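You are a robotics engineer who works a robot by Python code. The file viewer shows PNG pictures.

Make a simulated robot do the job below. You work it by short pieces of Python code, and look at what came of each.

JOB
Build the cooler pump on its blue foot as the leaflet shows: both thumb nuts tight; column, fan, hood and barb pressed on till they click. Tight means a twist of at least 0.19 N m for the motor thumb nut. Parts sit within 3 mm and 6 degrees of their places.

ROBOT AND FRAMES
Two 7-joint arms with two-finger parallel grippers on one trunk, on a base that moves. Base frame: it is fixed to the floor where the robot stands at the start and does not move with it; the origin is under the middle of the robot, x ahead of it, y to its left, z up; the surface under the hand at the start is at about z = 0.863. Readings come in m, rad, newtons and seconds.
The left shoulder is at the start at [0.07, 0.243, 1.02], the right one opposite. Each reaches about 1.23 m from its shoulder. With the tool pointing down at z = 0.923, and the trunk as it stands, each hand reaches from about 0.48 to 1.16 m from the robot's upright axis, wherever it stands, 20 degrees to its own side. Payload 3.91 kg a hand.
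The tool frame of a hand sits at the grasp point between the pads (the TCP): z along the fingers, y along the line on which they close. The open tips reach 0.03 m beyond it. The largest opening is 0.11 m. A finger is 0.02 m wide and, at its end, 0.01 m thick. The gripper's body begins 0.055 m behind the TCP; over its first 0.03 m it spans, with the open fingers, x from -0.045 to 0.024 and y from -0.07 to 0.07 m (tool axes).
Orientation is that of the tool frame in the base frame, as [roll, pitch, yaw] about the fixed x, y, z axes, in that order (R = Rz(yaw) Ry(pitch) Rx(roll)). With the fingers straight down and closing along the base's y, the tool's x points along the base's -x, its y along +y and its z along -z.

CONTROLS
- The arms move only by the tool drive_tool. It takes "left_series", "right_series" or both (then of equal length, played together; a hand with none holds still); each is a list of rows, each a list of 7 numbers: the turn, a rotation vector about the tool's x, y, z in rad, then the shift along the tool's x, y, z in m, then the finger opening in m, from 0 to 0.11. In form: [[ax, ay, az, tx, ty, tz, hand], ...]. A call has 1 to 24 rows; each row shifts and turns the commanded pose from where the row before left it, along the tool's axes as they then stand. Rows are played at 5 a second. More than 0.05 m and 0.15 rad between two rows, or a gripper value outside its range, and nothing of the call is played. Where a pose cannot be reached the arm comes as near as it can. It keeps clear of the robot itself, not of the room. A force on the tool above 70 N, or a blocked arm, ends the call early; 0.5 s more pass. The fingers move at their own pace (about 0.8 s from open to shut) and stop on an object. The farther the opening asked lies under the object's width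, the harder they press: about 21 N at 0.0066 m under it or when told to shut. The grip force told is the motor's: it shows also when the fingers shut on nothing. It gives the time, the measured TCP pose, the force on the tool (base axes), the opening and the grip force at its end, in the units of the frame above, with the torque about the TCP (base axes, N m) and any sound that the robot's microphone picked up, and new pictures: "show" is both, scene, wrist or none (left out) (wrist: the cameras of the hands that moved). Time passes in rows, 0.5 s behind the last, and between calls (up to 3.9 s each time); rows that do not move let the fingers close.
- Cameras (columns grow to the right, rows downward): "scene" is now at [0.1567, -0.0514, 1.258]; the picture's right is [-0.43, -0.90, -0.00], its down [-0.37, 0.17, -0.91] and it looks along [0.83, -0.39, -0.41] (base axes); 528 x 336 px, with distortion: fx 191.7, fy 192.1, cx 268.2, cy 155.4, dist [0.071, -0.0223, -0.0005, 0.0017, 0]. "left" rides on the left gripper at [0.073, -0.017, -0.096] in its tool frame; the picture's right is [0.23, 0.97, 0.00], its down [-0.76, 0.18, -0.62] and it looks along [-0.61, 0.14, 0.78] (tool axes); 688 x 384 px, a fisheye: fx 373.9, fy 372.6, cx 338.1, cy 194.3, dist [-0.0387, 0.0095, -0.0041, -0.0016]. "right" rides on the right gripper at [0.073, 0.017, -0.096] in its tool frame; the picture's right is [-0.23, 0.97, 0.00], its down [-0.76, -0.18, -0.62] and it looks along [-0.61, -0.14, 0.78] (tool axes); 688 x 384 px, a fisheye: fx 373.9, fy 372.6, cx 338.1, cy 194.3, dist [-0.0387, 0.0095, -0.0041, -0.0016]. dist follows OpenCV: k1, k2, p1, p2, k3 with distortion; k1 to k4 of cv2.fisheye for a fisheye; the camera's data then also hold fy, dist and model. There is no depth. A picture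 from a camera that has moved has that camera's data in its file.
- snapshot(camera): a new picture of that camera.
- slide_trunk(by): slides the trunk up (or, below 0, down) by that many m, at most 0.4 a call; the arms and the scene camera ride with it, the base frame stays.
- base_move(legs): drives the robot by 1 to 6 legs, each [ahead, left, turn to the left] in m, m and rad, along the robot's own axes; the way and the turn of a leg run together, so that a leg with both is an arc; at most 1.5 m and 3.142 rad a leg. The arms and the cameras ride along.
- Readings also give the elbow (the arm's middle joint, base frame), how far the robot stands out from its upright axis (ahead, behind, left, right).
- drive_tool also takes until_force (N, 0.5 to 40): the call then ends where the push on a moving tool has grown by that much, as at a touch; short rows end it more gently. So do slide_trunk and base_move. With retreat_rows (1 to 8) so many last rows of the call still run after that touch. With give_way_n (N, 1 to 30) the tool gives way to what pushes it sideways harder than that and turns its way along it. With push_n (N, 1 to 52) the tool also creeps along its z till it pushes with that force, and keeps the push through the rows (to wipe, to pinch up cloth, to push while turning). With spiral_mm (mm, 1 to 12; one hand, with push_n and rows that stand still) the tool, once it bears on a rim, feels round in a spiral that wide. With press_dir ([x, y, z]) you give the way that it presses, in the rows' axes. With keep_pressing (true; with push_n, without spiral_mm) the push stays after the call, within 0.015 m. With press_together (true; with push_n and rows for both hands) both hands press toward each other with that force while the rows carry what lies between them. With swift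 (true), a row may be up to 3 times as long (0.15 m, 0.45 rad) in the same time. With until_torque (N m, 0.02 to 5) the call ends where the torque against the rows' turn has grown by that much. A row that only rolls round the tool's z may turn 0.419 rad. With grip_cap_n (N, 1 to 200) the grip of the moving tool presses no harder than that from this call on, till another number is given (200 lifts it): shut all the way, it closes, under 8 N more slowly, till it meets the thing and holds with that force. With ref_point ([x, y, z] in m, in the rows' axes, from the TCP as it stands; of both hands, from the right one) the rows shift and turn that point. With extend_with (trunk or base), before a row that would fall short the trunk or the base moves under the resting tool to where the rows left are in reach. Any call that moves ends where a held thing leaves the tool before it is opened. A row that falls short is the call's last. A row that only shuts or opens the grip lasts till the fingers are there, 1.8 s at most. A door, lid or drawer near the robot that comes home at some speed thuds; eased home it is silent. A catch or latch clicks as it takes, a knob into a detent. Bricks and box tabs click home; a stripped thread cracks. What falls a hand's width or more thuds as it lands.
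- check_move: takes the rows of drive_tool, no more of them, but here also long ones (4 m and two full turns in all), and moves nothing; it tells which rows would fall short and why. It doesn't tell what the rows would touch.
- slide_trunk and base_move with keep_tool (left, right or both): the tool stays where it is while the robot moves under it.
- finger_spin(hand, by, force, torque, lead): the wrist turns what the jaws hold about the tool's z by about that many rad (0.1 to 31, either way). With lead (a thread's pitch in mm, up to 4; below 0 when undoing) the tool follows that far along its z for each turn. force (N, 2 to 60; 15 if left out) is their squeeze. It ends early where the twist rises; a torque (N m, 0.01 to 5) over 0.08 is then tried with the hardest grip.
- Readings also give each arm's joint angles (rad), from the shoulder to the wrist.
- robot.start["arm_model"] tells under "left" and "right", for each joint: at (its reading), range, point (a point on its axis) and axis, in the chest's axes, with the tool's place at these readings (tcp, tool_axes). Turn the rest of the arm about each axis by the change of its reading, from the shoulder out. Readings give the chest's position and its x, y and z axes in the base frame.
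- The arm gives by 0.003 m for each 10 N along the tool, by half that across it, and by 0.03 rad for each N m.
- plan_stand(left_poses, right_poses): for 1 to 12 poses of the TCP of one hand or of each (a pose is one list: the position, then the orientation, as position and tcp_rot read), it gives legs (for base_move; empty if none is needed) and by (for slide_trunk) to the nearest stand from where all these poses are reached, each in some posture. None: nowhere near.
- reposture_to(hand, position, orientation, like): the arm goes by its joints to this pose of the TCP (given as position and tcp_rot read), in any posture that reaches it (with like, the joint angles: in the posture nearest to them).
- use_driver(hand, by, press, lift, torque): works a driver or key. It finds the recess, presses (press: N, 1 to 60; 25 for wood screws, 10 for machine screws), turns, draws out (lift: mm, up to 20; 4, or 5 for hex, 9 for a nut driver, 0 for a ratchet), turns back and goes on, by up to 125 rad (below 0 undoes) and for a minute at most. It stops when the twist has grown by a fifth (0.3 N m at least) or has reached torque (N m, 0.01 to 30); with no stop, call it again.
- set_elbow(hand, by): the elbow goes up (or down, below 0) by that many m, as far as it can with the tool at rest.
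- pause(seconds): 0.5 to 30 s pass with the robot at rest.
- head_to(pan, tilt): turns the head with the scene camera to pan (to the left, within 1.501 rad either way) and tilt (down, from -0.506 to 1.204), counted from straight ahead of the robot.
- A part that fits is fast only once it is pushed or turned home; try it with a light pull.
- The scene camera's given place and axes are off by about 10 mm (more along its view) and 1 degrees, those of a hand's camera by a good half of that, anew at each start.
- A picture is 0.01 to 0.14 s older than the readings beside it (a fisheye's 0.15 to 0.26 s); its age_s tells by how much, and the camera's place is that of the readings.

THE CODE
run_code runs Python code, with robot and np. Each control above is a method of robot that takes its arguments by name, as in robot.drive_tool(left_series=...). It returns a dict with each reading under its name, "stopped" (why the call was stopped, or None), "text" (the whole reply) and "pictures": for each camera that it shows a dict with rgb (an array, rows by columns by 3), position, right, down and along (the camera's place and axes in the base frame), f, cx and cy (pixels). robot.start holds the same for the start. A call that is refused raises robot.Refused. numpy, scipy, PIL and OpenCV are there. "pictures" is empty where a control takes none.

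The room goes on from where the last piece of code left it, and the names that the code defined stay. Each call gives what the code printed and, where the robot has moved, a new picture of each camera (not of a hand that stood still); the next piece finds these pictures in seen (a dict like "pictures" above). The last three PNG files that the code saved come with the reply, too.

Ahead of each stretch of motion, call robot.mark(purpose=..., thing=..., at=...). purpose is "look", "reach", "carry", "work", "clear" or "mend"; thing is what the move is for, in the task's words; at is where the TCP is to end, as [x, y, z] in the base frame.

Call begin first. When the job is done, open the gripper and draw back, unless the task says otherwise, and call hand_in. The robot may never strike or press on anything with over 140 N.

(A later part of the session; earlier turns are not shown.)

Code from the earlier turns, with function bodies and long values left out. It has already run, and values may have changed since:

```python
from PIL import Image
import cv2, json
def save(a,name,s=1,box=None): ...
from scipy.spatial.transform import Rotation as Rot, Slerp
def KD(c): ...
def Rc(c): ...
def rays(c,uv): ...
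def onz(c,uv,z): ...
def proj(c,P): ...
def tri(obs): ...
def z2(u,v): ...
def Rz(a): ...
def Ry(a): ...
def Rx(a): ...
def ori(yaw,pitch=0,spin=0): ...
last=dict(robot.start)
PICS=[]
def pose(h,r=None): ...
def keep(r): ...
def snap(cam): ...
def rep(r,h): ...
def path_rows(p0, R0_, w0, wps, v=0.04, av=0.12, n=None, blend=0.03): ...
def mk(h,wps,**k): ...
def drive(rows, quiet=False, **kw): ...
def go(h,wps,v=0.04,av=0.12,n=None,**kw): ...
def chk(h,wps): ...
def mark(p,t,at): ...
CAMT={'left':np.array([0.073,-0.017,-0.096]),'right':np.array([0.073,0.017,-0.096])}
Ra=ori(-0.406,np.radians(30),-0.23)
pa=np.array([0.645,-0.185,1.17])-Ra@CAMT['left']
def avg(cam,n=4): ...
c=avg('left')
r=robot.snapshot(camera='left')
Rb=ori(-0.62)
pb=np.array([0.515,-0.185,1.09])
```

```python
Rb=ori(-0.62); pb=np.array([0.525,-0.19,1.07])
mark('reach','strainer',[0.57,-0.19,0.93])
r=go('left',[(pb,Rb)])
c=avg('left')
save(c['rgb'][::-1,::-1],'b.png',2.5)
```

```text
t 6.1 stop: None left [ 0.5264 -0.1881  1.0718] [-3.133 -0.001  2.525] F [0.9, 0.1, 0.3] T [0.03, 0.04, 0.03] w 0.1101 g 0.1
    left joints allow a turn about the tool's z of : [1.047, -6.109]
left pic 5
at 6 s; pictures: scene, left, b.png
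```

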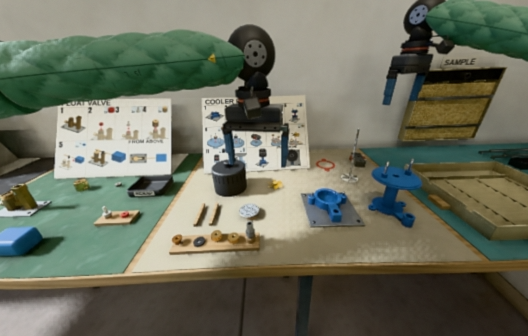

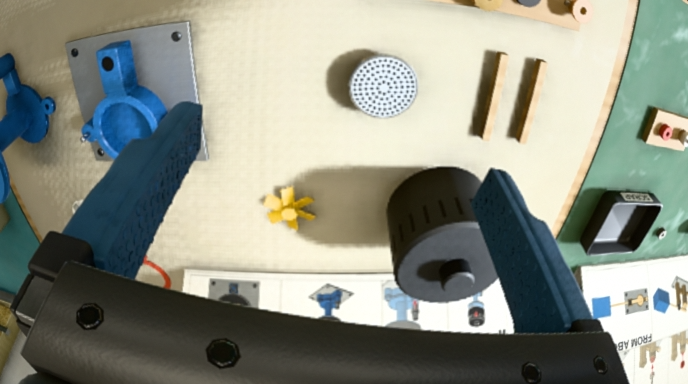

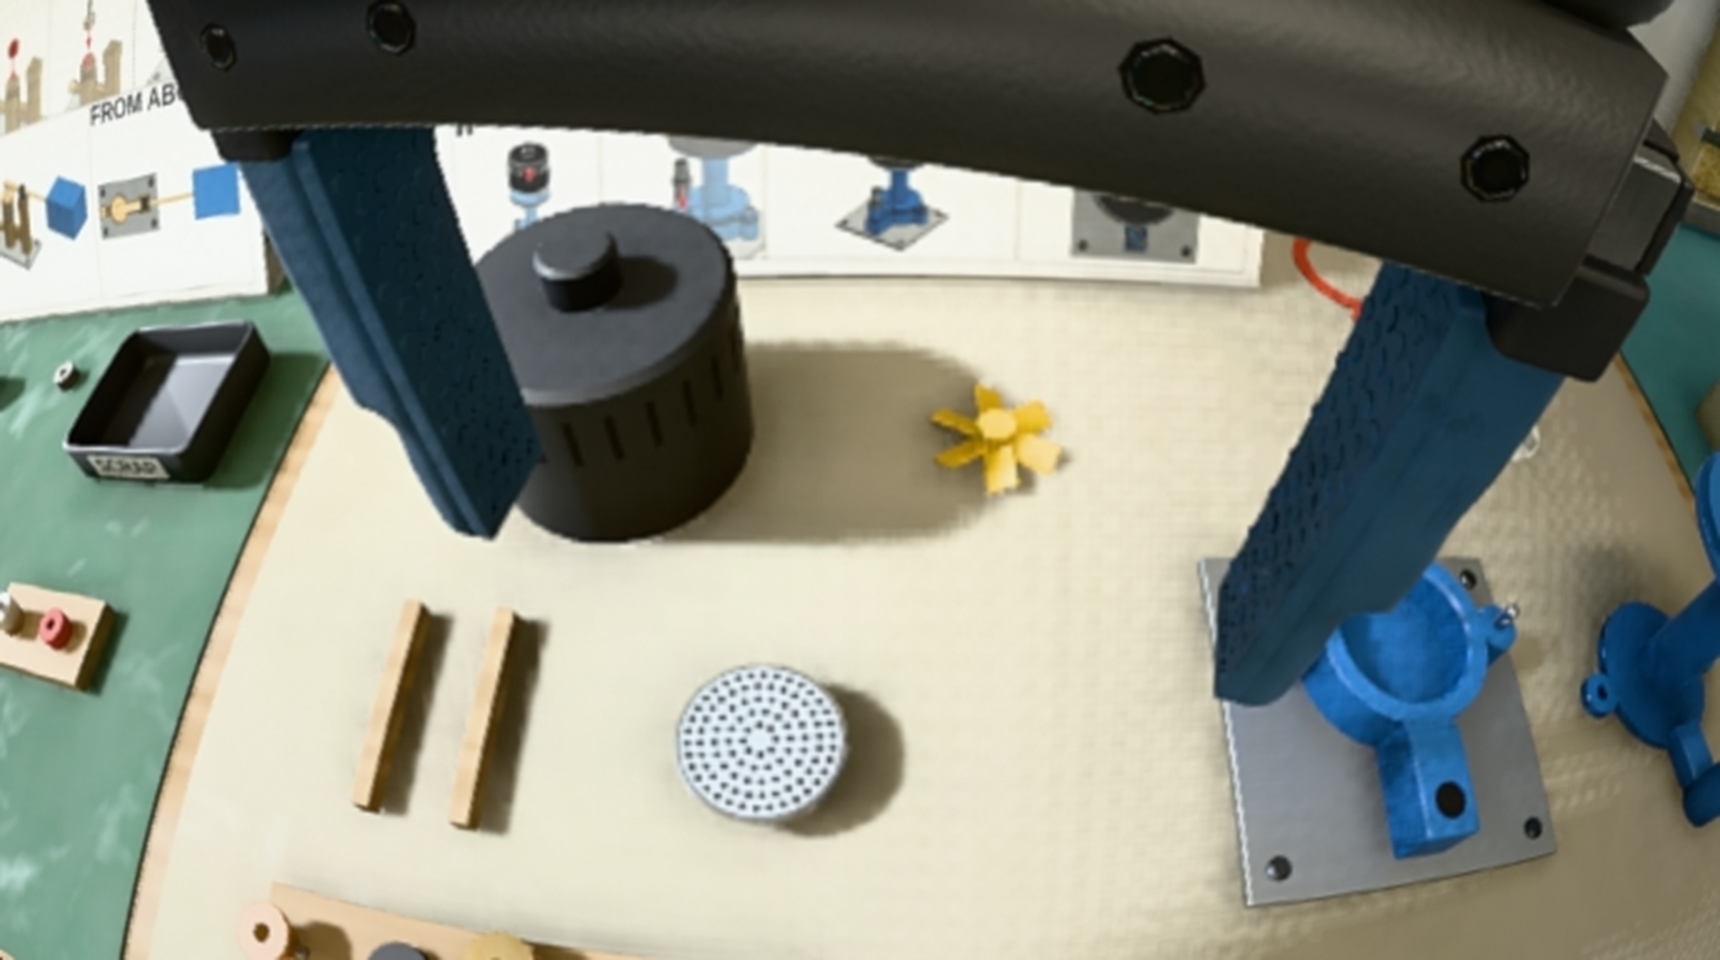

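```python
from scipy.optimize import least_squares
print([(c['id'],c['cam']) for c in PICS])
CAL={'left':np.zeros(6),'right':np.zeros(6),'scene':np.zeros(6)}
def cc(c,cal=None):
    if isinstance(c,(int,np.integer)): c=PICS[c]
    x=(cal or CAL)[c['cam']]
    if '_R' not in c: c['_R']=Rc(c)
    R=c['_R'];R2=R@Rot.from_rotvec(x[:3]).as_matrix()
    d=dict(c);d['position']=np.array(c['position'])+R@x[3:6];d['right'],d['down'],d['along']=R2.T
    return d
def fl(u,v,s=2.5,box=(0,0)): # coords in flipped zoomed picture -> raw
    return (687-((u+0.5)/s-0.5+box[0]),383-((v+0.5)/s-0.5+box[1]))
def gmask(c):
    m=np.full(c['rgb'].shape[:2],255,np.uint8)
    if c['cam']=='left': cv2.fillPoly(m,[np.array([(0,384),(0,270),(45,222),(60,220),(125,132),(180,94),(210,97),(206,155),(145,275),(330,308),(505,325),(466,205),(490,160),(515,170),(560,230),(600,312),(620,325),(640,384)])],0)
    if c['cam']=='right': cv2.fillPoly(m,[np.array([(55,384),(80,288),(100,283),(145,200),(190,148),(210,150),(228,188),(190,293),(350,272),(530,240),(474,142),(474,90),(505,88),(575,160),(620,212),(640,228),(662,290),(650,322),(688,355),(688,384)])],0)
    return m
def rect(c,o,ex,ey,w,h,res):
    c=cc(c);X,Y=np.meshgrid(np.arange(w),np.arange(h));P=o+X.reshape(-1,1)*res*ex+Y.reshape(-1,1)*res*ey
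    uv=proj(c,P).reshape(h,w,2).astype(np.float32)
    return cv2.remap(c['rgb'],uv[...,0],uv[...,1],cv2.INTER_CUBIC),cv2.remap(gmask(c),uv[...,0],uv[...,1],cv2.INTER_NEAREST),uv
pts=[]
for a,b in [((590,858),(433,513)),((1210,843),(1012,489)),((841,586),(646,246)),((1099,580),(888,233)),((1355,922),(1174,594))]:
    P,e=tri([(cc(3),fl(*a)),(cc(4),fl(*b))]);print(P,e);pts.append(P)
pts=np.array(pts);m=pts.mean(0);n=np.linalg.svd(pts-m)[2][2];n*=np.sign(n[2]);print(m,n)
ex=np.cross([0,0,1],n);ex/=np.linalg.norm(ex);ey=np.cross(ex,n);print(ex,ey)
o=m-0.28*ex-0.19*ey
ims=[rect(i,o,ex,ey,520,360,0.001)[0] for i in range(6)]
save(np.vstack([np.hstack(ims[:3]),np.hstack(ims[3:])]),'a.png')
```

```text
[(0, 'scene'), (1, 'right'), (2, 'left'), (3, 'left'), (4, 'left'), (5, 'left')]
[ 0.8781 -0.1841  0.9528] [array([-2.3,  1.6]), array([ 2. , -1.6])]
[ 0.8022 -0.379   0.9499] [array([-2.,  2.]), array([ 1.9, -2. ])]
[ 0.8993 -0.2829  1.0264] [array([-1.4,  1.4]), array([ 1.2, -1.3])]
[ 0.8667 -0.3634  1.0266] [array([-1.3,  1.5]), array([ 1.2, -1.4])]
[ 0.7591 -0.4287  0.9138] [array([-1.1,  1.2]), array([ 1.1, -1.2])]
[ 0.8411 -0.3276  0.9739] [-0.7634  0.2844  0.5799]
[-0.3491 -0.9371  0.    ] [-0.5435  0.2024 -0.8147]
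at 6 s; pictures: a.png
```

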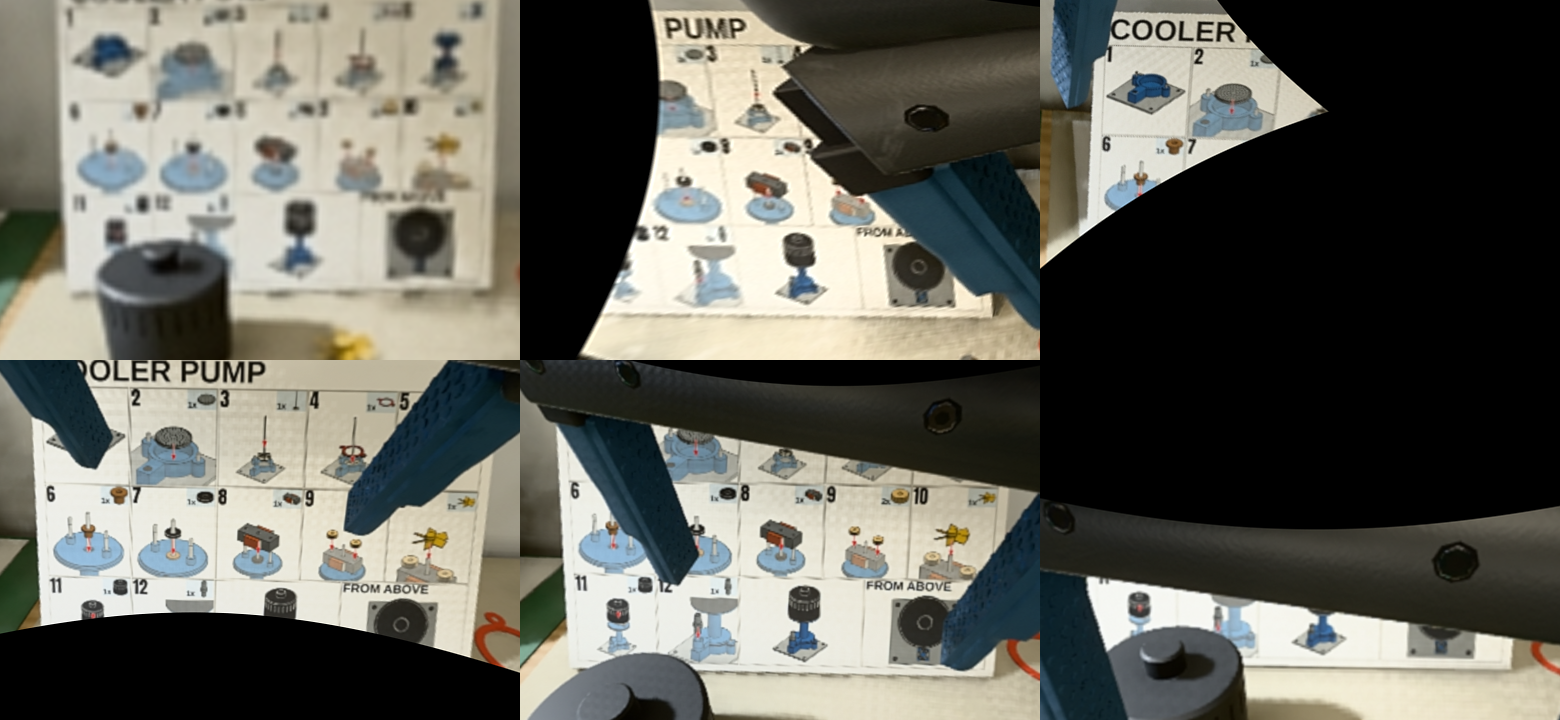

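```python
def gray(a): return cv2.cvtColor(a,cv2.COLOR_RGB2GRAY).astype(np.float32)
def match_plane(ids,refs,o,ex,ey,w,h,res,hs=16,sr=35,thr=0.8,extra=None,step=14,minstd=15):
    RR={i:rect(i,o,ex,ey,w,h,res) for i in ids}; G={i:cv2.GaussianBlur(gray(RR[i][0]),(0,0),1.0) for i in ids}
    if extra: 
        for i in ids: extra(i,RR[i])
    tr=[]
    for ref in refs:
        mk_=cv2.erode(RR[ref][1],np.ones((2*hs+3,2*hs+3),np.uint8),borderValue=0)
        F=cv2.goodFeaturesToTrack(G[ref],150,0.05,step,mask=mk_,blockSize=15)
        if F is None: continue
        for x,y in F.reshape(-1,2).astype(int):
            T=G[ref][y-hs:y+hs+1,x-hs:x+hs+1]
            if T.std()<minstd: continue
            t=[(ref,tuple(RR[ref][2][y,x]))]
            for i in ids:
                if i==ref: continue
                x0,y0=max(x-hs-sr,0),max(y-hs-sr,0)
                TT=cv2.GaussianBlur(G[ref],(0,0),2.2)[y-hs:y+hs+1,x-hs:x+hs+1] if PICS[i]['cam']=='scene' else T
                M=cv2.matchTemplate(G[i][y0:y+hs+sr+1,x0:x+hs+sr+1],TT,cv2.TM_CCOEFF_NORMED)
                _,mx,_,(a,b)=cv2.minMaxLoc(M)
                if mx<thr or a in(0,M.shape[1]-1) or b in (0,M.shape[0]-1): continue
                X,Y=x0+a+hs,y0+b+hs
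                if RR[i][1][Y-hs:Y+hs+1,X-hs:X+hs+1].min()==0: continue
                dx=0.5*(M[b,a-1]-M[b,a+1])/(M[b,a-1]-2*mx+M[b,a+1]);dy=0.5*(M[b-1,a]-M[b+1,a])/(M[b-1,a]-2*mx+M[b+1,a])
                t.append((i,tuple(proj(cc(i),o+(X+dx)*res*ex+(Y+dy)*res*ey))))
            if len(t)>1: tr.append(t)
    return tr
def ba(tracks,planar=[],plane0=None,extra_res=None,verbose=True,sig=0.5):
    # points are eliminated by triangulation
    cams=['left','right','scene'];allt=list(tracks)+list(planar)
    ob=[(k,i,uv) for k,t in enumerate(allt) for i,uv in t];K_=np.array([o[0] for o in ob]);I=np.array([o[1] for o in ob]);UV=np.array([o[2] for o in ob],float)
    ids=sorted(set(I));dc=np.zeros((len(ob),3));ff=np.zeros(len(ob))
    for i in ids: dc[I==i]=rays(PICS[i],UV[I==i])@Rc(PICS[i]);ff[I==i]=PICS[i]['f']
    sg=np.where(K_>=len(tracks),sig*2,sig)
    def solve(x):
        cal={c:x[6*j:6*j+6] for j,c in enumerate(cams)};d=np.zeros_like(dc);p=np.zeros_like(dc)
        for j,i in enumerate(ids):
            e=x[21+6*j:27+6*j];c=cc(i,{k:v+e for k,v in cal.items()});d[I==i]=dc[I==i]@np.array([c['right'],c['down'],c['along']]);p[I==i]=c['position']
        wg=np.where(ff<200,0.05,1.0)
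        M=(np.eye(3)-d[:,:,None]*d[:,None,:])*wg[:,None,None];A=np.zeros((len(allt),3,3));b=np.zeros((len(allt),3))
        np.add.at(A,K_,M);np.add.at(b,K_,np.einsum('nij,nj->ni',M,p))
        if planar:
            nn=x[18:21]/np.linalg.norm(x[18:21]);dd=1/np.linalg.norm(x[18:21])
            A[len(tracks):]+=1e3*np.outer(nn,nn);b[len(tracks):]+=1e3*nn*dd
        P=np.linalg.solve(A,b[...,None])[...,0];v=P[K_]-p;v/=np.linalg.norm(v,axis=1)[:,None]
        return cal,P,(v-d)*ff[:,None]
    def f(x):
        cal,P,e=solve(x);e=e/sg[:,None];nr=np.linalg.norm(e,axis=1);e=e/np.sqrt(np.maximum(1,nr/1.5))[:,None]
        pr=np.r_[x[:18]/np.r_[[.01]*3,[.005]*3,[.01]*3,[.005]*3,[.02]*3,[.012]*3],x[21:]/np.tile([.0005]*3+[.0002]*3,len(ids))]
        return np.r_[e.ravel(),pr,extra_res(cal,P) if extra_res else []]
    x0=np.r_[CAL['left'],CAL['right'],CAL['scene'],plane0 if plane0 is not None else [1,0,0],np.zeros(6*len(ids))]
    s=least_squares(f,x0,x_scale=0.005);cal,P,e=solve(s.x)
    if verbose:
        sd=np.sqrt(np.diag(np.linalg.pinv(s.jac.T@s.jac)))
        for j,c in enumerate(cams): print(c,cal[c],'+-',sd[6*j:6*j+6])
        for j,i in enumerate(ids): print(i,(I==i).sum(),round(float(np.median(np.linalg.norm(e[I==i],axis=1))),2),s.x[21+6*j:27+6*j]*1000)
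    return cal,P,s.x[18:21],[np.round(np.linalg.norm(e[K_==k],axis=1),1) for k in range(len(allt))]
def hoodmask(i,R):
    poly={0:[(208,155),(250,155),(250,200),(208,200)],4:[(425,0),(610,0),(600,70),(540,100),(470,95)],5:[(380,160),(510,160),(510,290),(460,308),(395,300)]}.get(i)
    if poly:
        m=np.full(PICS[i]['rgb'].shape[:2],255,np.uint8);cv2.fillPoly(m,[np.array(poly)],0);R[1][cv2.remap(m,R[2][...,0],R[2][...,1],cv2.INTER_NEAREST)==0]=0
pl=n/(n@m)
for it in range(3):
    LT=match_plane(range(6),[3,4],m-0.235*ex-0.21*ey,ex,ey,440,325,0.001,sr=35 if it==0 else 6,thr=0.85,extra=hoodmask,hs=14)
    cal,P,pl,e=ba([],LT,pl,verbose=it==2);CAL.update(cal)
    n=pl/np.linalg.norm(pl);m=m-n*(m@n-1/np.linalg.norm(pl));n*=np.sign(n[2]);ex=np.cross([0,0,1],n);ex/=np.linalg.norm(ex);ey=np.cross(ex,n)
    print(len(LT),m,n)
```

```text
97 [ 0.8387 -0.3267  0.9753] [-0.8251  0.3059  0.4751]
91 [ 0.8385 -0.3267  0.9754] [-0.8243  0.3079  0.4751]
left [-0.0066  0.0124 -0.0236  0.0021  0.0005  0.0038] +- [0.0048 0.005  0.0026 0.0025 0.002  0.0014]
right [-0.0255  0.0012 -0.0132 -0.0054  0.0054 -0.0038] +- [0.0063 0.0064 0.0046 0.0041 0.0032 0.0034]
scene [-0.0154 -0.0199  0.0034 -0.0044  0.011  -0.011 ] +- [0.0112 0.0113 0.0046 0.009  0.0089 0.0041]
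0 89 0.15 [-0.0096 -0.0124  0.0021 -0.0012  0.0031 -0.0031]
1 45 0.1 [-0.0637  0.0029 -0.033  -0.0087  0.0087 -0.0061]
2 9 0.74 [0.0018 0.1316 0.0248 0.0711 0.0145 0.0253]
3 81 0.2 [ 0.1937 -0.6695  0.0102 -0.3574 -0.102   0.069 ]
4 60 0.23 [-0.2119  0.5688 -0.094   0.2897  0.0883 -0.0882]
93 [ 0.8385 -0.3267  0.9754] [-0.8241  0.3079  0.4754]
at 6 s; pictures: none, as the robot has not moved
```

```python
c=avg('left',6);print(c['position'],PICS[5]['position'],c['along'],PICS[5]['along'],c['age_s'])
print(cv2.phaseCorrelate(gray(c['rgb'])[20:250,220:470],gray(PICS[5]['rgb'])[20:250,220:470]))
from PIL import ImageDraw
def zoom(i,box,s,pts=None,lines=None,flip=None,grid=True,gamma=1.0):
    c=PICS[i];a=c['rgb'];x0,y0,x1,y1=box
    if gamma!=1: a=(255*(a/255.)**gamma).astype(np.uint8)
    flip=(c['cam']!='scene') if flip is None else flip
    im=Image.fromarray(a).crop(box).resize((int((x1-x0)*s),int((y1-y0)*s)),Image.BICUBIC)
    if flip: im=im.rotate(180)
    def T(u,v):
        x,y=(u-x0+.5)*s,(v-y0+.5)*s
        return (im.width-x,im.height-y) if flip else (x,y)
    d=ImageDraw.Draw(im)
    if grid:
        st=10 if s>=5 else 20 if s>=3 else 50
        for u in range(-(-x0//st)*st,x1,st):
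            x=T(u,0)[0];d.line([(x,0),(x,8)],fill='magenta');d.text((x+2,8),str(u),fill='magenta')
            for v in range(-(-y0//st)*st,y1,st):
                x,y=T(u,v);d.rectangle([x-1,y-1,x,y],fill='magenta')
        for v in range(-(-y0//st)*st,y1,st):
            y=T(0,v)[1];d.line([(0,y),(8,y)],fill='magenta');d.text((10,y-5),str(v),fill='magenta')
    if pts is not None:
        for u,v in np.reshape(proj(cc(i),pts),(-1,2)):
            x,y=T(u,v);d.line([(x-5,y),(x+5,y)],fill='lime');d.line([(x,y-5),(x,y+5)],fill='lime')
    for l in lines or []:
        for u,v in proj(cc(i),l):
            x,y=T(u,v);d.rectangle([x-1,y-1,x,y],fill='lime')
    return im
def uz(box,s,x,y,flip=True):
    x0,y0,x1,y1=box
    return (x1-x/s-.5,y1-y/s-.5) if flip else (x0+x/s-.5,y0+y/s-.5)
def side(ims,name):
    o=Image.new('RGB',(sum(i.width for i in ims),max(i.height for i in ims)));x=0
    for i in ims: o.paste(i,(x,0));x+=i.width
    o.save(name)
def circ(p,r,n=60):
    a=np.linspace(0,2*np.pi,n,endpoint=False);return np.array(p)+np.c_[r*np.cos(a),r*np.sin(a),0*a]
s=avg('scene',8)
zoom(6,(50,10,220,180),6).save('a.png')
zoom(7,(290,150,430,240),10).save('b.png')
zoom(7,(160,170,300,260),10).save('c.png')
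```

```text
left pic 6
[ 0.4585 -0.159   1.1668] [ 0.4585 -0.159   1.1668] [ 0.5722 -0.242  -0.7836] [ 0.5722 -0.242  -0.7836] 0.225
((-0.00014450293423351468, 0.0033756215647287036), 0.9981192509969076)
scene pic 7
at 6 s; pictures: a.png, b.png, c.png
```

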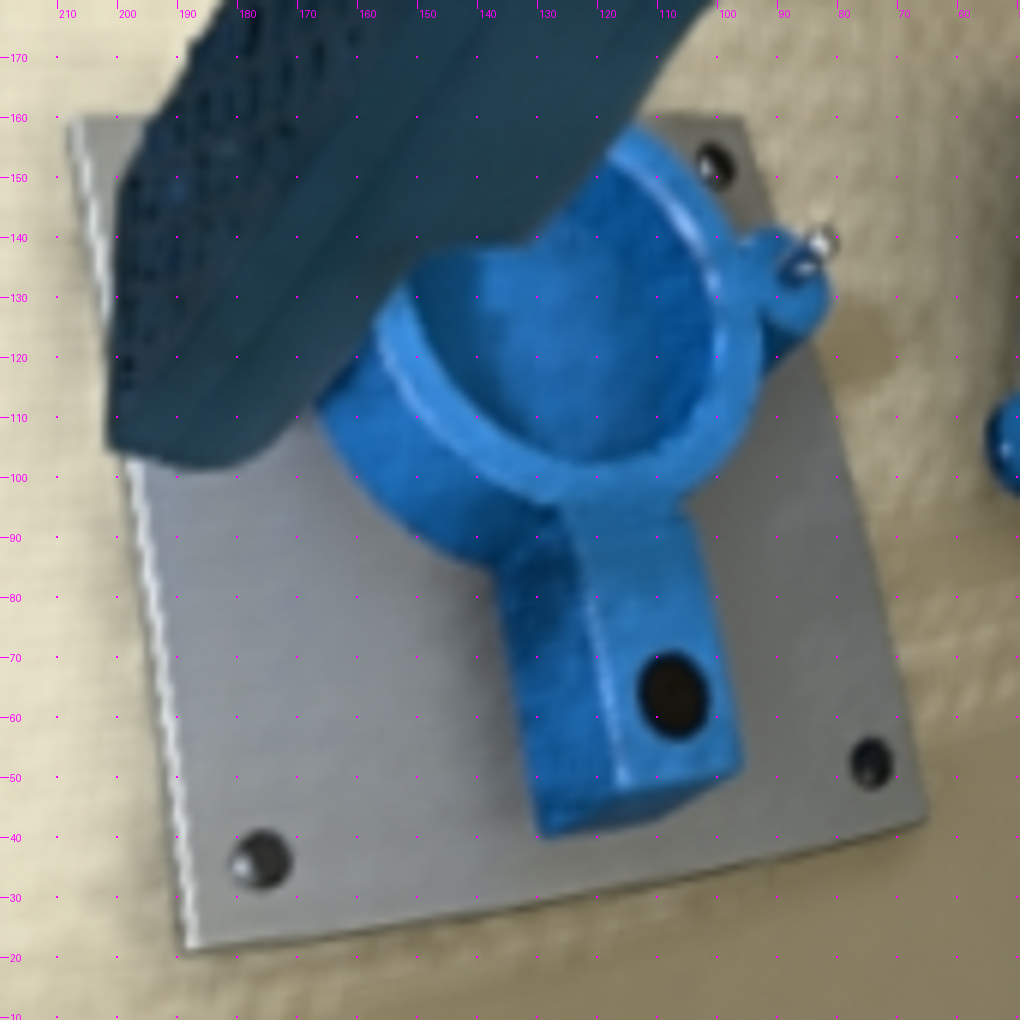

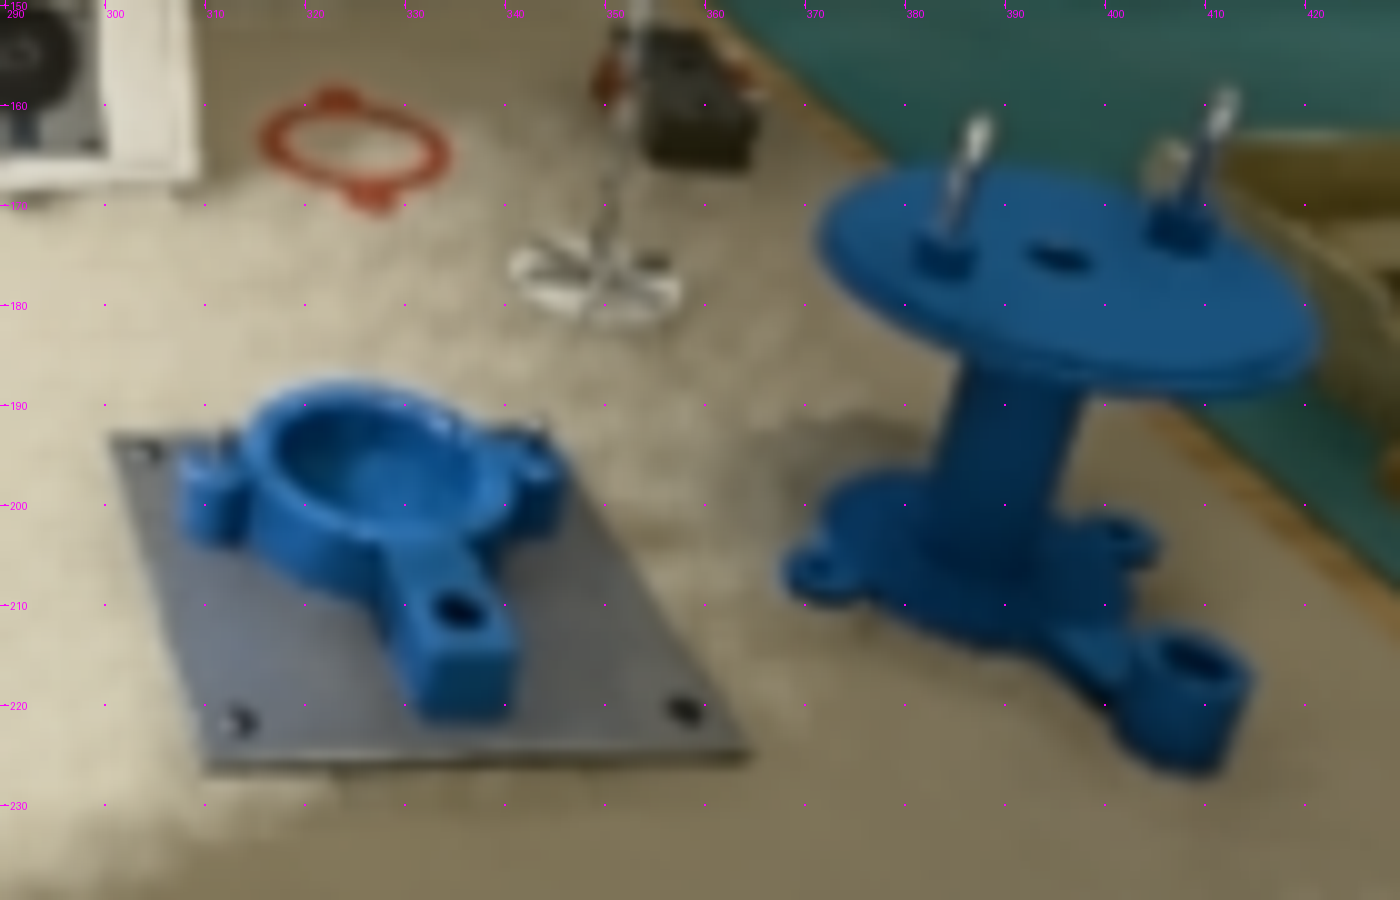

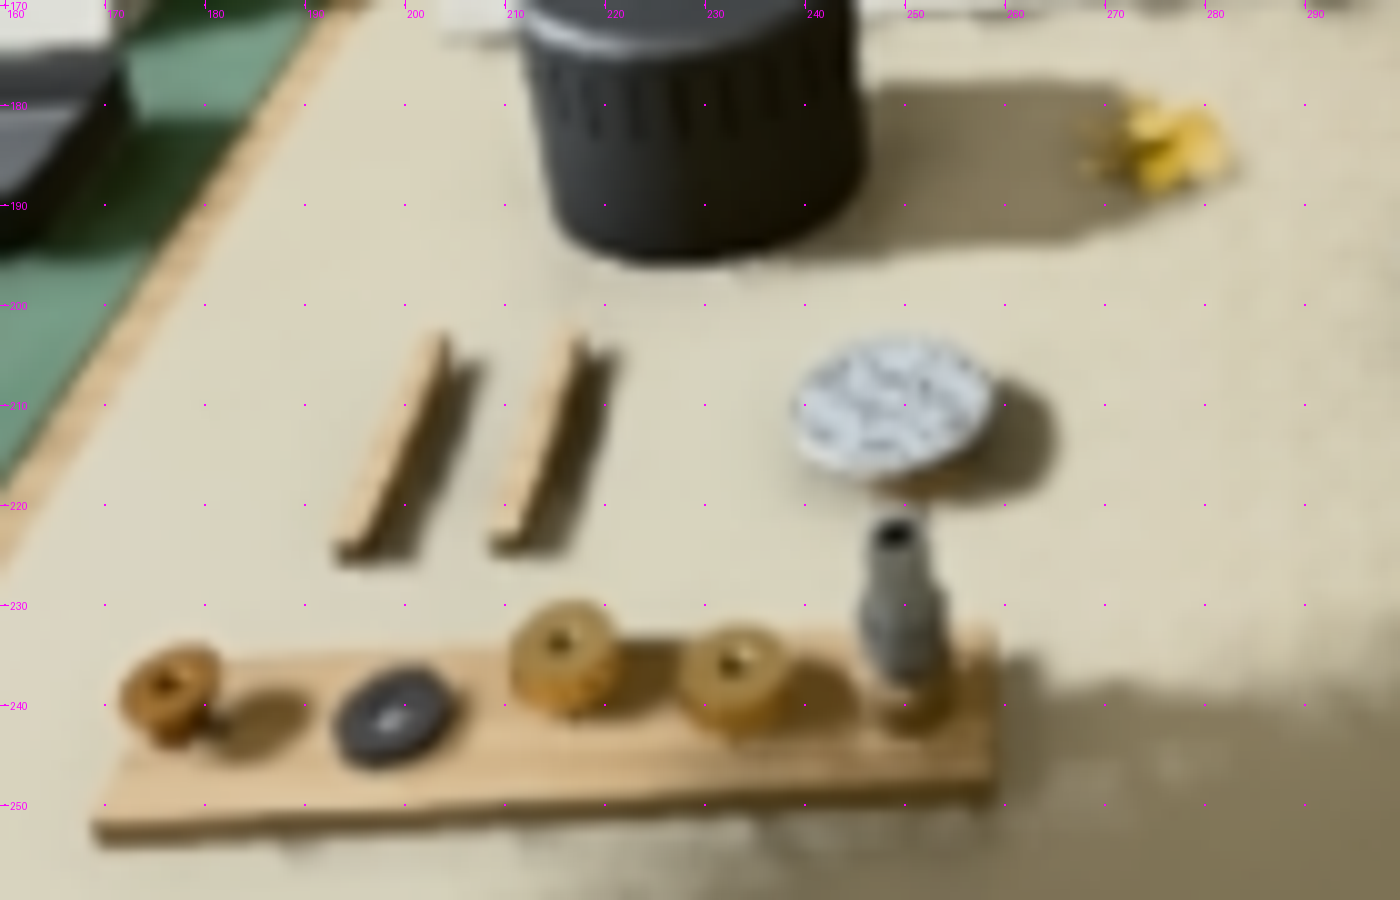

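```python
side([zoom(3,(460,155,560,255),8,gamma=0.55),zoom(3,(120,90,220,190),8,gamma=0.55)],'a.png')
side([zoom(1,(465,80,565,180),8,gamma=0.55),zoom(1,(135,140,235,240),8,gamma=0.55)],'b.png')
side([zoom(1,(320,0,560,170),4.5),zoom(4,(0,30,170,200),4.5)],'c.png')
```

```text
at 6 s; pictures: a.png, b.png, c.png
```

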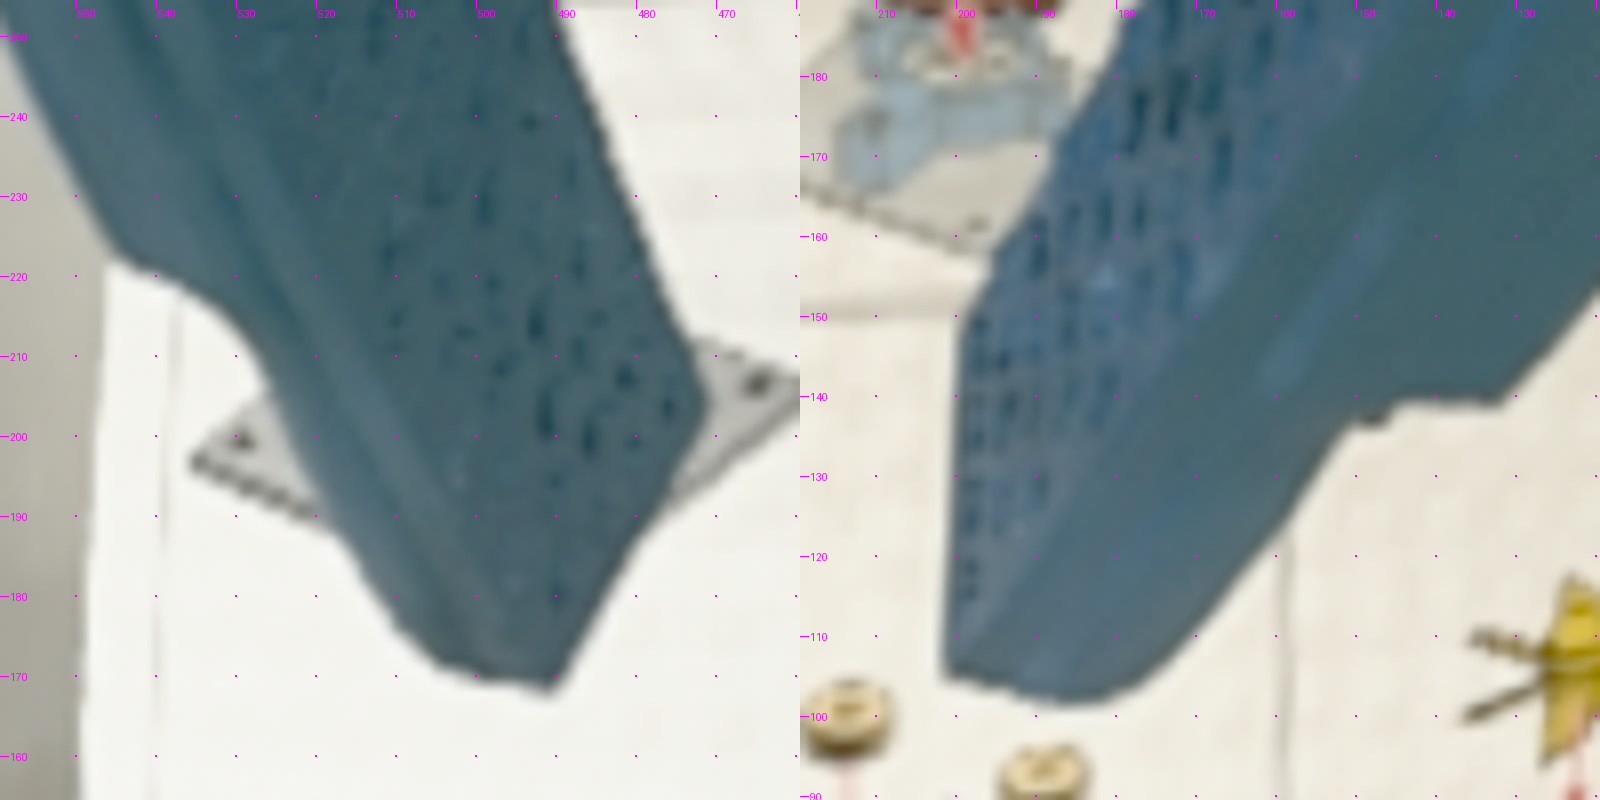

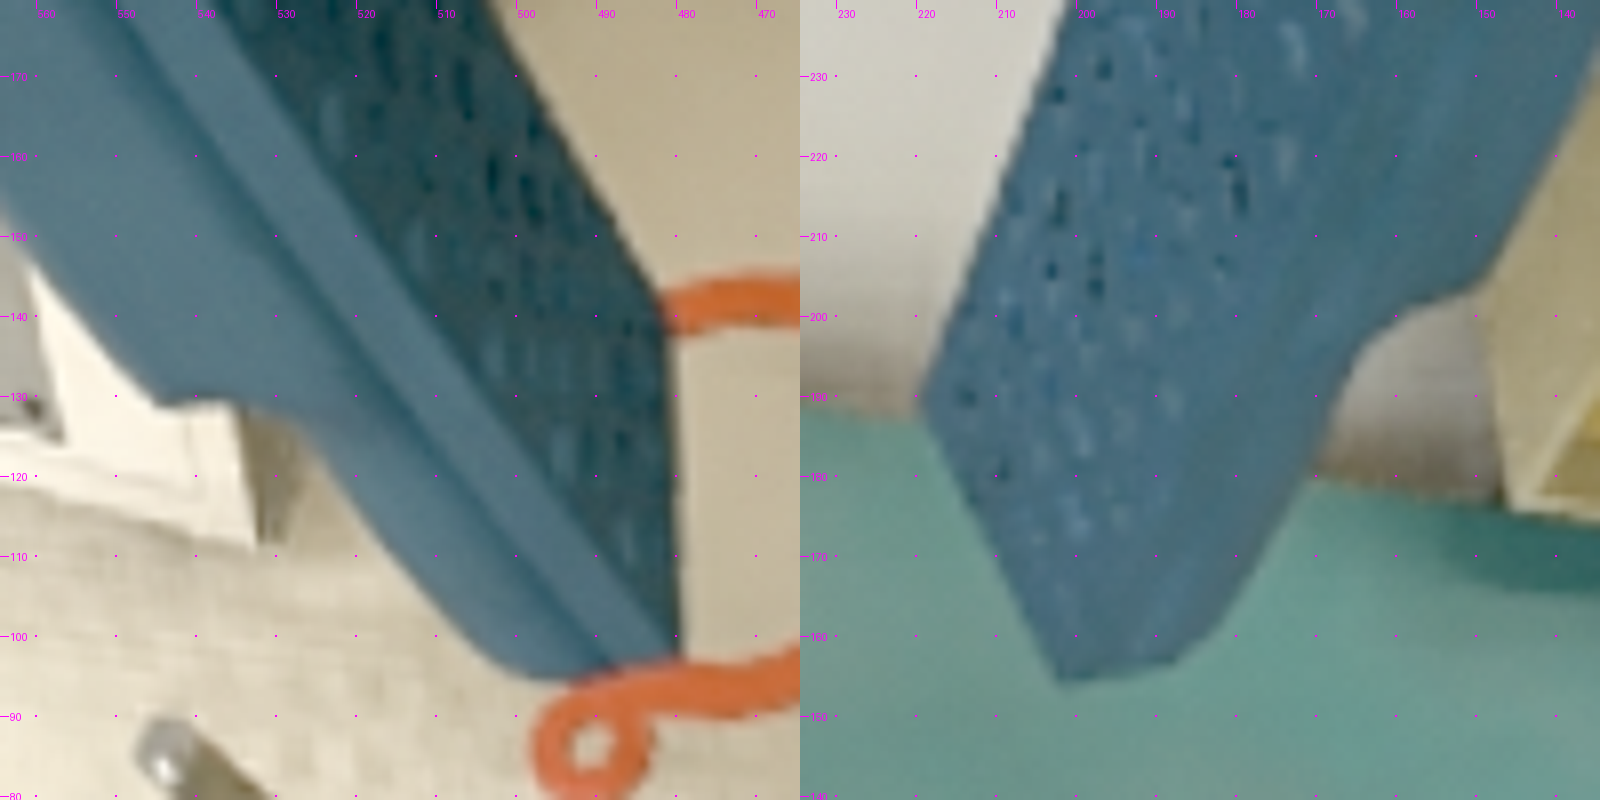

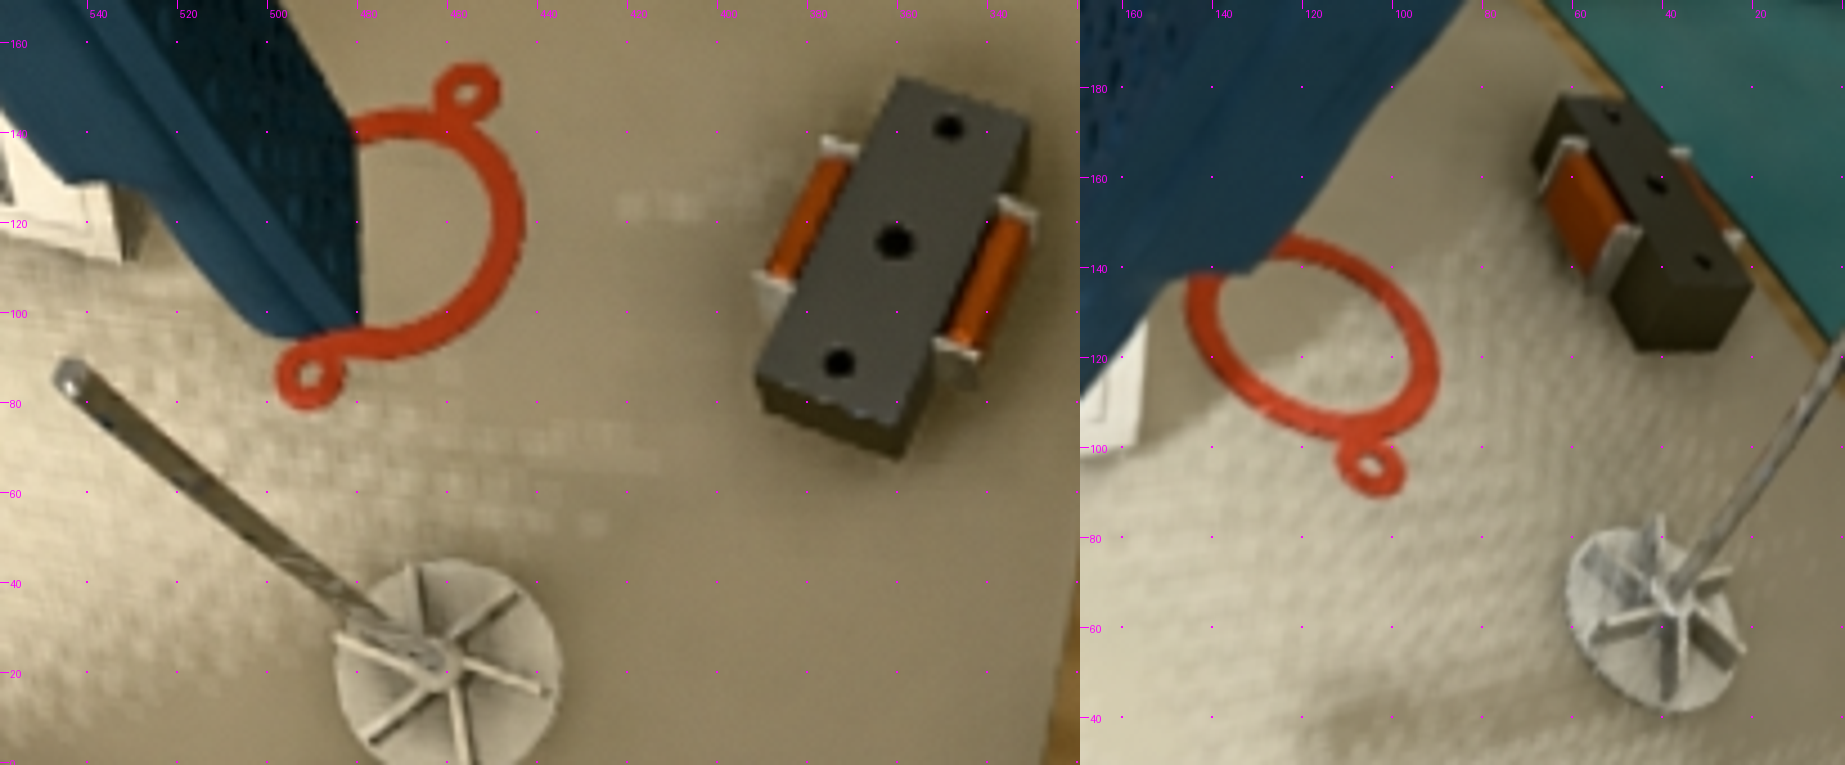

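```python
B6=(50,10,220,180);B7=(290,150,430,240);B7b=(160,170,300,260);B1=(320,0,560,170);B4=(0,30,170,200)
MT={}
for nme,a,b in [('outlet',(673,696),(459,610)),('scrFL',(261,859),(238,722)),('scrFR',(871,763),(684,710)),('plFL',(196,947),(207,762)),('plFR',(929,819),(752,750)),('plBL',(78,115),(109,434))]:
    MT[nme]=[(6,uz(B6,6,*a)),(7,uz(B7,10,*b,flip=False))]
MT['strainer']=[(6,fl(761,740)),(7,uz(B7b,10,892,403,False))]
MT['bush']=[(6,fl(261,931)),(7,uz(B7b,10,167,683,False))]
MT['fan']=[(6,fl(996,423)),(1,fl(94,622,2))]
MT['knob']=[(6,fl(573,257)),(4,fl(366,846))]
for nme,a,b in [('m1',(839,363),(1703,263)),('m2',(895,243),(1657,184)),('m3',(948,127),(1612,117)),('ear1',(309,375),(1371,464))]:
    MT[nme]=[(1,uz(B1,4.5,*a)),(4,uz(B4,4.5,b[0]-1080,b[1]))]
TIP={'left':(3,[uz((460,155,560,255),8,553,699),uz((460,155,560,255),8,711,402),uz((120,90,220,190),8,140,680),uz((120,90,220,190),8,158,325)]),
'right':(1,[uz((465,80,565,180),8,685,668),uz((465,80,565,180),8,667,305),uz((135,140,235,240),8,257,689),uz((135,140,235,240),8,117,410)])}
SG=np.array([[1,1,1],[-1,1,1],[1,-1,1],[-1,-1,1.]])
def tipcheck(cal):
    for h,(i,uv) in TIP.items():
        c=cc(i,cal);d=rays(c,uv)@c['tR'];p=(c['position']-c['tp'])@c['tR']
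        for a,b in((0,2),(1,3)):
            t=np.linalg.lstsq(np.c_[d[a],-d[b]],[0,0.11,0],rcond=None)[0];print(h,p+t[0]*d[a],p+t[1]*d[b])
LT=match_plane(range(6),[3,4],m-0.235*ex-0.21*ey,ex,ey,440,335,0.001,sr=6,thr=0.85,extra=hoodmask,hs=14)
LT+=match_plane(range(6),[5,2],m-0.235*ex-0.21*ey,ex,ey,440,335,0.001,sr=12,thr=0.85,extra=hoodmask,hs=10,step=10)
cal,P,pl,e=ba(list(MT.values()),LT,pl)
for k,p_,e_ in zip(MT,P,e): print(k,p_,e_)
tipcheck(cal)
```

```text
left [ 0.0087  0.0041 -0.0165 -0.0011  0.0014  0.0069] +- [0.0038 0.0044 0.0023 0.0023 0.0018 0.0013]
right [-0.0119 -0.0005 -0.0024 -0.0068  0.0024 -0.0014] +- [0.0056 0.0058 0.0028 0.0038 0.0027 0.0029]
scene [-0.0258 -0.0093  0.0116 -0.0084  0.0063 -0.0078] +- [0.0045 0.0053 0.0034 0.0044 0.0035 0.0031]
0 115 0.15 [-0.013   0.0413 -0.0012  0.0092  0.0035 -0.0011]
1 56 0.13 [-0.0298 -0.0013 -0.0059 -0.0109  0.0039 -0.0022]
2 33 0.22 [-0.077   0.1789  0.0349  0.0906  0.0397  0.0425]
3 91 0.29 [ 0.4141 -1.114  -0.2033 -0.6231 -0.2393  0.1026]
4 68 0.37 [-0.7185  1.3607  0.0587  0.7     0.3597 -0.1845]
5 3 2.57 [ 0.2097 -0.1961  0.0509 -0.072  -0.0711  0.0185]
6 10 0.02 [ 0.1935 -0.2191  0.0175 -0.0973 -0.0869  0.0319]
7 8 0.09 [-0.0031 -0.0471  0.0085 -0.0116 -0.0018 -0.0011]
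outlet [ 0.4536 -0.3819  0.885 ] [0.  0.2]
scrFL [ 0.4682 -0.3219  0.8572] [0. 0.]
scrFR [ 0.4197 -0.4345  0.8577] [0. 0.]
plFL [ 0.4614 -0.3066  0.8555] [0.  0.1]
plFR [ 0.4034 -0.4421  0.8556] [0.  0.2]
plBL [ 0.5942 -0.3635  0.8561] [0.1 0.3]
strainer [ 0.5822 -0.1734  0.8663] [0. 0.]
bush [0.5558 0.0199 0.8789] [0.  0.1]
fan [ 0.6721 -0.3049  0.8736] [3.6 2.4]
knob [ 0.729  -0.1592  0.9648] [1.6 2.4]
m1 [ 0.6422 -0.6804  0.889 ] [0.1 0.1]
m2 [ 0.6707 -0.6994  0.8898] [0.3 0.2]
m3 [ 0.6996 -0.7186  0.8893] [0.3 0.2]
ear1 [ 0.6731 -0.5423  0.8638] [0. 0.]
left [0.0071 0.059  0.0237] [ 0.0064 -0.051   0.0234]
left [-0.012   0.0591  0.0234] [-0.0122 -0.0509  0.0232]
right [0.0113 0.0474 0.0236] [ 0.0105 -0.0626  0.0232]
right [-0.0084  0.0475  0.0227] [-0.008  -0.0625  0.023 ]
at 6 s; pictures: none, as the robot has not moved
```

```python
CAL={k:np.r_[v,0,0,0,0] for k,v in cal.items()}
def cc(c,cal=None):
    if isinstance(c,(int,np.integer)): c=PICS[c]
    x=(cal or CAL)[c['cam']].copy()
    if cal is None and c['id'] in PE: x[:6]+=PE[c['id']]
    if '_R' not in c: c['_R']=Rc(c)
    R=c['_R'];R2=R@Rot.from_rotvec(x[:3]).as_matrix()
    d=dict(c);d['position']=np.array(c['position'])+R@x[3:6];d['right'],d['down'],d['along']=R2.T
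    d['f']=c['f']*(1+x[6]);d['fy']=c['fy']*(1+x[6]+x[9]);d['cx']=c['cx']+x[7]*c['f'];d['cy']=c['cy']+x[8]*c['f']
    return d
PE={}
def ba(tracks,planar=[],plane0=None,verbose=True,sig=0.6,srot=0.002,spos=0.0003,sint=0.004,sz=0.002,extra=None):
    cams=['left','right','scene'];allt=list(tracks)+list(planar)
    ob=[(k,i,uv) for k,t in enumerate(allt) for i,uv in t];K_=np.array([o[0] for o in ob]);I=np.array([o[1] for o in ob]);UV=np.array([o[2] for o in ob],float)
    ids=sorted(set(I));ff=np.array([PICS[i]['f'] for i in I]);sel={i:I==i for i in ids}
    sg=np.where(K_>=len(tracks),sig*1.3,sig)
    def solve(x):
        cal={c:x[10*j:10*j+10] for j,c in enumerate(cams)};d=np.zeros((len(ob),3));p=d.copy()
        for j,i in enumerate(ids):
            e=np.r_[x[36+6*j:42+6*j],0,0,0,0];cm=PICS[i]['cam'];c=cc(i,{cm:cal[cm]+e});d[sel[i]]=rays(c,UV[sel[i]]);p[sel[i]]=c['position']
        wg=np.where(ff<200,0.05,1.0)
        for it in range(2):
            M=(np.eye(3)-d[:,:,None]*d[:,None,:])*wg[:,None,None];A=np.zeros((len(allt),3,3));b=np.zeros((len(allt),3))
            np.add.at(A,K_,M);np.add.at(b,K_,np.einsum('nij,nj->ni',M,p))
            if planar:
                nn=x[30:33]/np.linalg.norm(x[30:33]);dd=1/np.linalg.norm(x[30:33])
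                A[len(tracks):]+=1e3*np.outer(nn,nn);b[len(tracks):]+=1e3*nn*dd
            P=np.linalg.solve(A,b[...,None])[...,0];v=P[K_]-p;L=np.linalg.norm(v,axis=1);wg=(ff/374*0.25/L)**2
        return cal,P,(v/L[:,None]-d)*ff[:,None]
    def f(x):
        cal,P,e=solve(x);e=e/sg[:,None];nr=np.linalg.norm(e,axis=1);e=e/np.sqrt(np.maximum(1,nr/1.5))[:,None]
        hp=np.r_[[.01]*3,[.005]*3,[sint]*3,sint/2];sp=np.r_[[.02]*3,[.012]*3,[sint]*3,sint/2]
        pr=np.r_[x[:30]/np.r_[hp,hp,sp],x[36:]/np.tile([srot]*3+[spos]*3,len(ids)),(x[33:36]-[.01,.055,.03])/[.0005,.0003,sz]]
        te=[]
        for h,(i,uv) in TIP.items():
            c=cc(i,cal);te.append((proj(c,c['tp']+(SG*x[33:36])@c['tR'].T)-uv).ravel()/0.6)
        return np.r_[e.ravel(),pr,np.concatenate(te),extra(P) if extra else []]
    x0=np.r_[CAL['left'],CAL['right'],CAL['scene'],plane0,.01,.055,.03,np.concatenate([PE.get(i,np.zeros(6)) for i in ids])]
    s=least_squares(f,x0,x_scale=0.005,max_nfev=15);cal,P,e=solve(s.x)
    if verbose:
        sd=np.sqrt(np.diag(np.linalg.pinv(s.jac.T@s.jac)))
        for j,c in enumerate(cams): print(c,cal[c],'\n   +-',sd[10*j:10*j+10])
        print('tip',s.x[33:36],'cost',s.cost)
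        for j,i in enumerate(ids): print(i,(I==i).sum(),round(float(np.median(np.linalg.norm(e[I==i],axis=1))),2),np.round(s.x[36+6*j:42+6*j]*1000,1))
    return cal,P,s.x[30:33],[np.round(np.linalg.norm(e[K_==k],axis=1),1) for k in range(len(allt))],{int(i):s.x[36+6*j:42+6*j] for j,i in enumerate(ids)}
for k in MT: MT[k]=[(5 if i==6 else i,uv) for i,uv in MT[k]]
def runba(**k):
    global pl
    cal,P,pl,e,pe=ba(list(MT.values()),LT,pl,**k);CAL.update(cal);PE.update(pe)
    for k,p_,e_ in zip(MT,P,e):
        PT[k]=p_
        if not k.startswith('_'): print(k,p_,e_)
PT={}
runba()
```

```text
left [ 0.0058 -0.0005 -0.0115 -0.0038 -0.0052  0.0089  0.0017 -0.0005  0.0027  0.0006] 
   +- [0.0042 0.0048 0.0018 0.0006 0.0011 0.0013 0.0031 0.0035 0.0034 0.0017]
right [ 0.0014 -0.0058 -0.0012  0.0019 -0.0004  0.0038 -0.0025  0.0018 -0.0026 -0.0011] 
   +- [0.0058 0.0053 0.0018 0.0007 0.0012 0.0012 0.0032 0.0036 0.0035 0.0018]
scene [-0.024  -0.0115  0.0141 -0.0038  0.0116  0.0036  0.0004  0.0003 -0.001  -0.0002] 
   +- [0.0071 0.0076 0.0035 0.0048 0.0044 0.0039 0.0039 0.0039 0.0039 0.0019]
tip [0.0096 0.0551 0.0295] cost 36.22945577951402
0 115 0.12 [-0.1 -0.1  0.1 -0.   0.   0. ]
1 56 0.16 [ 0.  -0.6  1.1 -0.1  0.  -0. ]
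2 33 0.09 [ 1.1  0.4  1.2  0.1 -0.1 -0. ]
3 91 0.12 [ 1.9 -3.8 -1.  -0.4 -0.2  0.2]
4 68 0.15 [-4.4  6.1  0.   0.5  0.3 -0.1]
5 13 0.03 [ 1.8 -1.6  0.3 -0.1 -0.1  0. ]
7 8 0.08 [-0.1 -0.   0.  -0.   0.   0. ]
outlet [ 0.4476 -0.3738  0.8907] [0.1 0.2]
scrFL [ 0.462  -0.3166  0.8638] [0. 0.]
scrFR [ 0.4148 -0.4235  0.865 ] [0. 0.]
plFL [ 0.4556 -0.302   0.862 ] [0. 0.]
plFR [ 0.3992 -0.4306  0.8629] [0.1 0.2]
plBL [ 0.5818 -0.3564  0.8641] [0.  0.1]
strainer [ 0.5727 -0.1752  0.8716] [0.  0.1]
bush [0.549  0.0115 0.8823] [0.  0.1]
fan [ 0.6665 -0.3058  0.8721] [0.4 0.6]
knob [ 0.7275 -0.1616  0.957 ] [0.2 0.1]
m1 [ 0.6391 -0.6738  0.8852] [0.1 0.1]
m2 [ 0.667  -0.6927  0.8859] [0.2 0.3]
m3 [ 0.6955 -0.712   0.8854] [0.2 0.3]
ear1 [ 0.6695 -0.5376  0.8616] [0.1 0.1]
at 6 s; pictures: none, as the robot has not moved
```

```python
r=keep(robot.pause(seconds=0.5));rep(r,'left');rep(r,'right')
c=avg('left',3);print(c['position'],PICS[5]['position'],c['along'],PICS[5]['along'],c['right'],PICS[5]['right'],c['age_s'])
for b in [(20,250,220,470),(10,100,60,200),(20,160,470,680)]:
    print(cv2.phaseCorrelate(gray(c['rgb'])[b[0]:b[1],b[2]:b[3]],gray(PICS[6]['rgb'])[b[0]:b[1],b[2]:b[3]]))
c=avg('right',3);print(c['position'],PICS[1]['position'],c['along'],PICS[1]['along'],c['right'],PICS[1]['right'],c['age_s'])
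print(cv2.phaseCorrelate(gray(c['rgb'])[0:180,280:470],gray(PICS[1]['rgb'])[0:180,280:470]), proj(c,PT['m2'])-proj(PICS[1],PT['m2']))
```

```text
t 6.6 stop: None left [ 0.5265 -0.188   1.0718] [-3.133 -0.001  2.525] F [0.0, 0.2, 0.1] T [0.01, 0.0, -0.01] w 0.1101 g 0.1
    left_mean force : [0.12, -0.05, 0.15]
    right_mean force : [-0.01, -0.07, 0.07]
t 6.6 stop: None right [ 0.5595 -0.6894  1.1517] [ 3.139 -0.002 -3.141] F [0.3, 0.3, -0.9] T [-0.02, 0.01, -0.03] w 0.11 g 0.0
    left_mean force : [0.12, -0.05, 0.15]
    right_mean force : [-0.01, -0.07, 0.07]
left pic 8
[ 0.4586 -0.159   1.1668] [ 0.4585 -0.159   1.1668] [ 0.5718 -0.2418 -0.784 ] [ 0.5722 -0.242  -0.7836] [ 0.3794  0.9252 -0.0087] [ 0.3794  0.9252 -0.0087] 0.234
((0.1769115669370933, -0.41076059283876987), 0.9810181257883708)
((0.10641249691842347, -0.16731278165766383), 0.9907388457545527)
((0.02196017889089319, -0.07688097920626547), 1.0004126219837755)
right pic 9
[ 0.4864 -0.6738  1.2472] [ 0.4865 -0.6737  1.2471] [ 0.6059 -0.1409 -0.7829] [ 0.6067 -0.1416 -0.7823] [ 0.2259  0.9741 -0.0005] [ 0.226   0.9741 -0.0011] 0.215
((0.11617844279730605, -0.4569119757122877), 0.9148950969731366) [-0.1074  0.4149]
at 7 s; pictures: scene
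```

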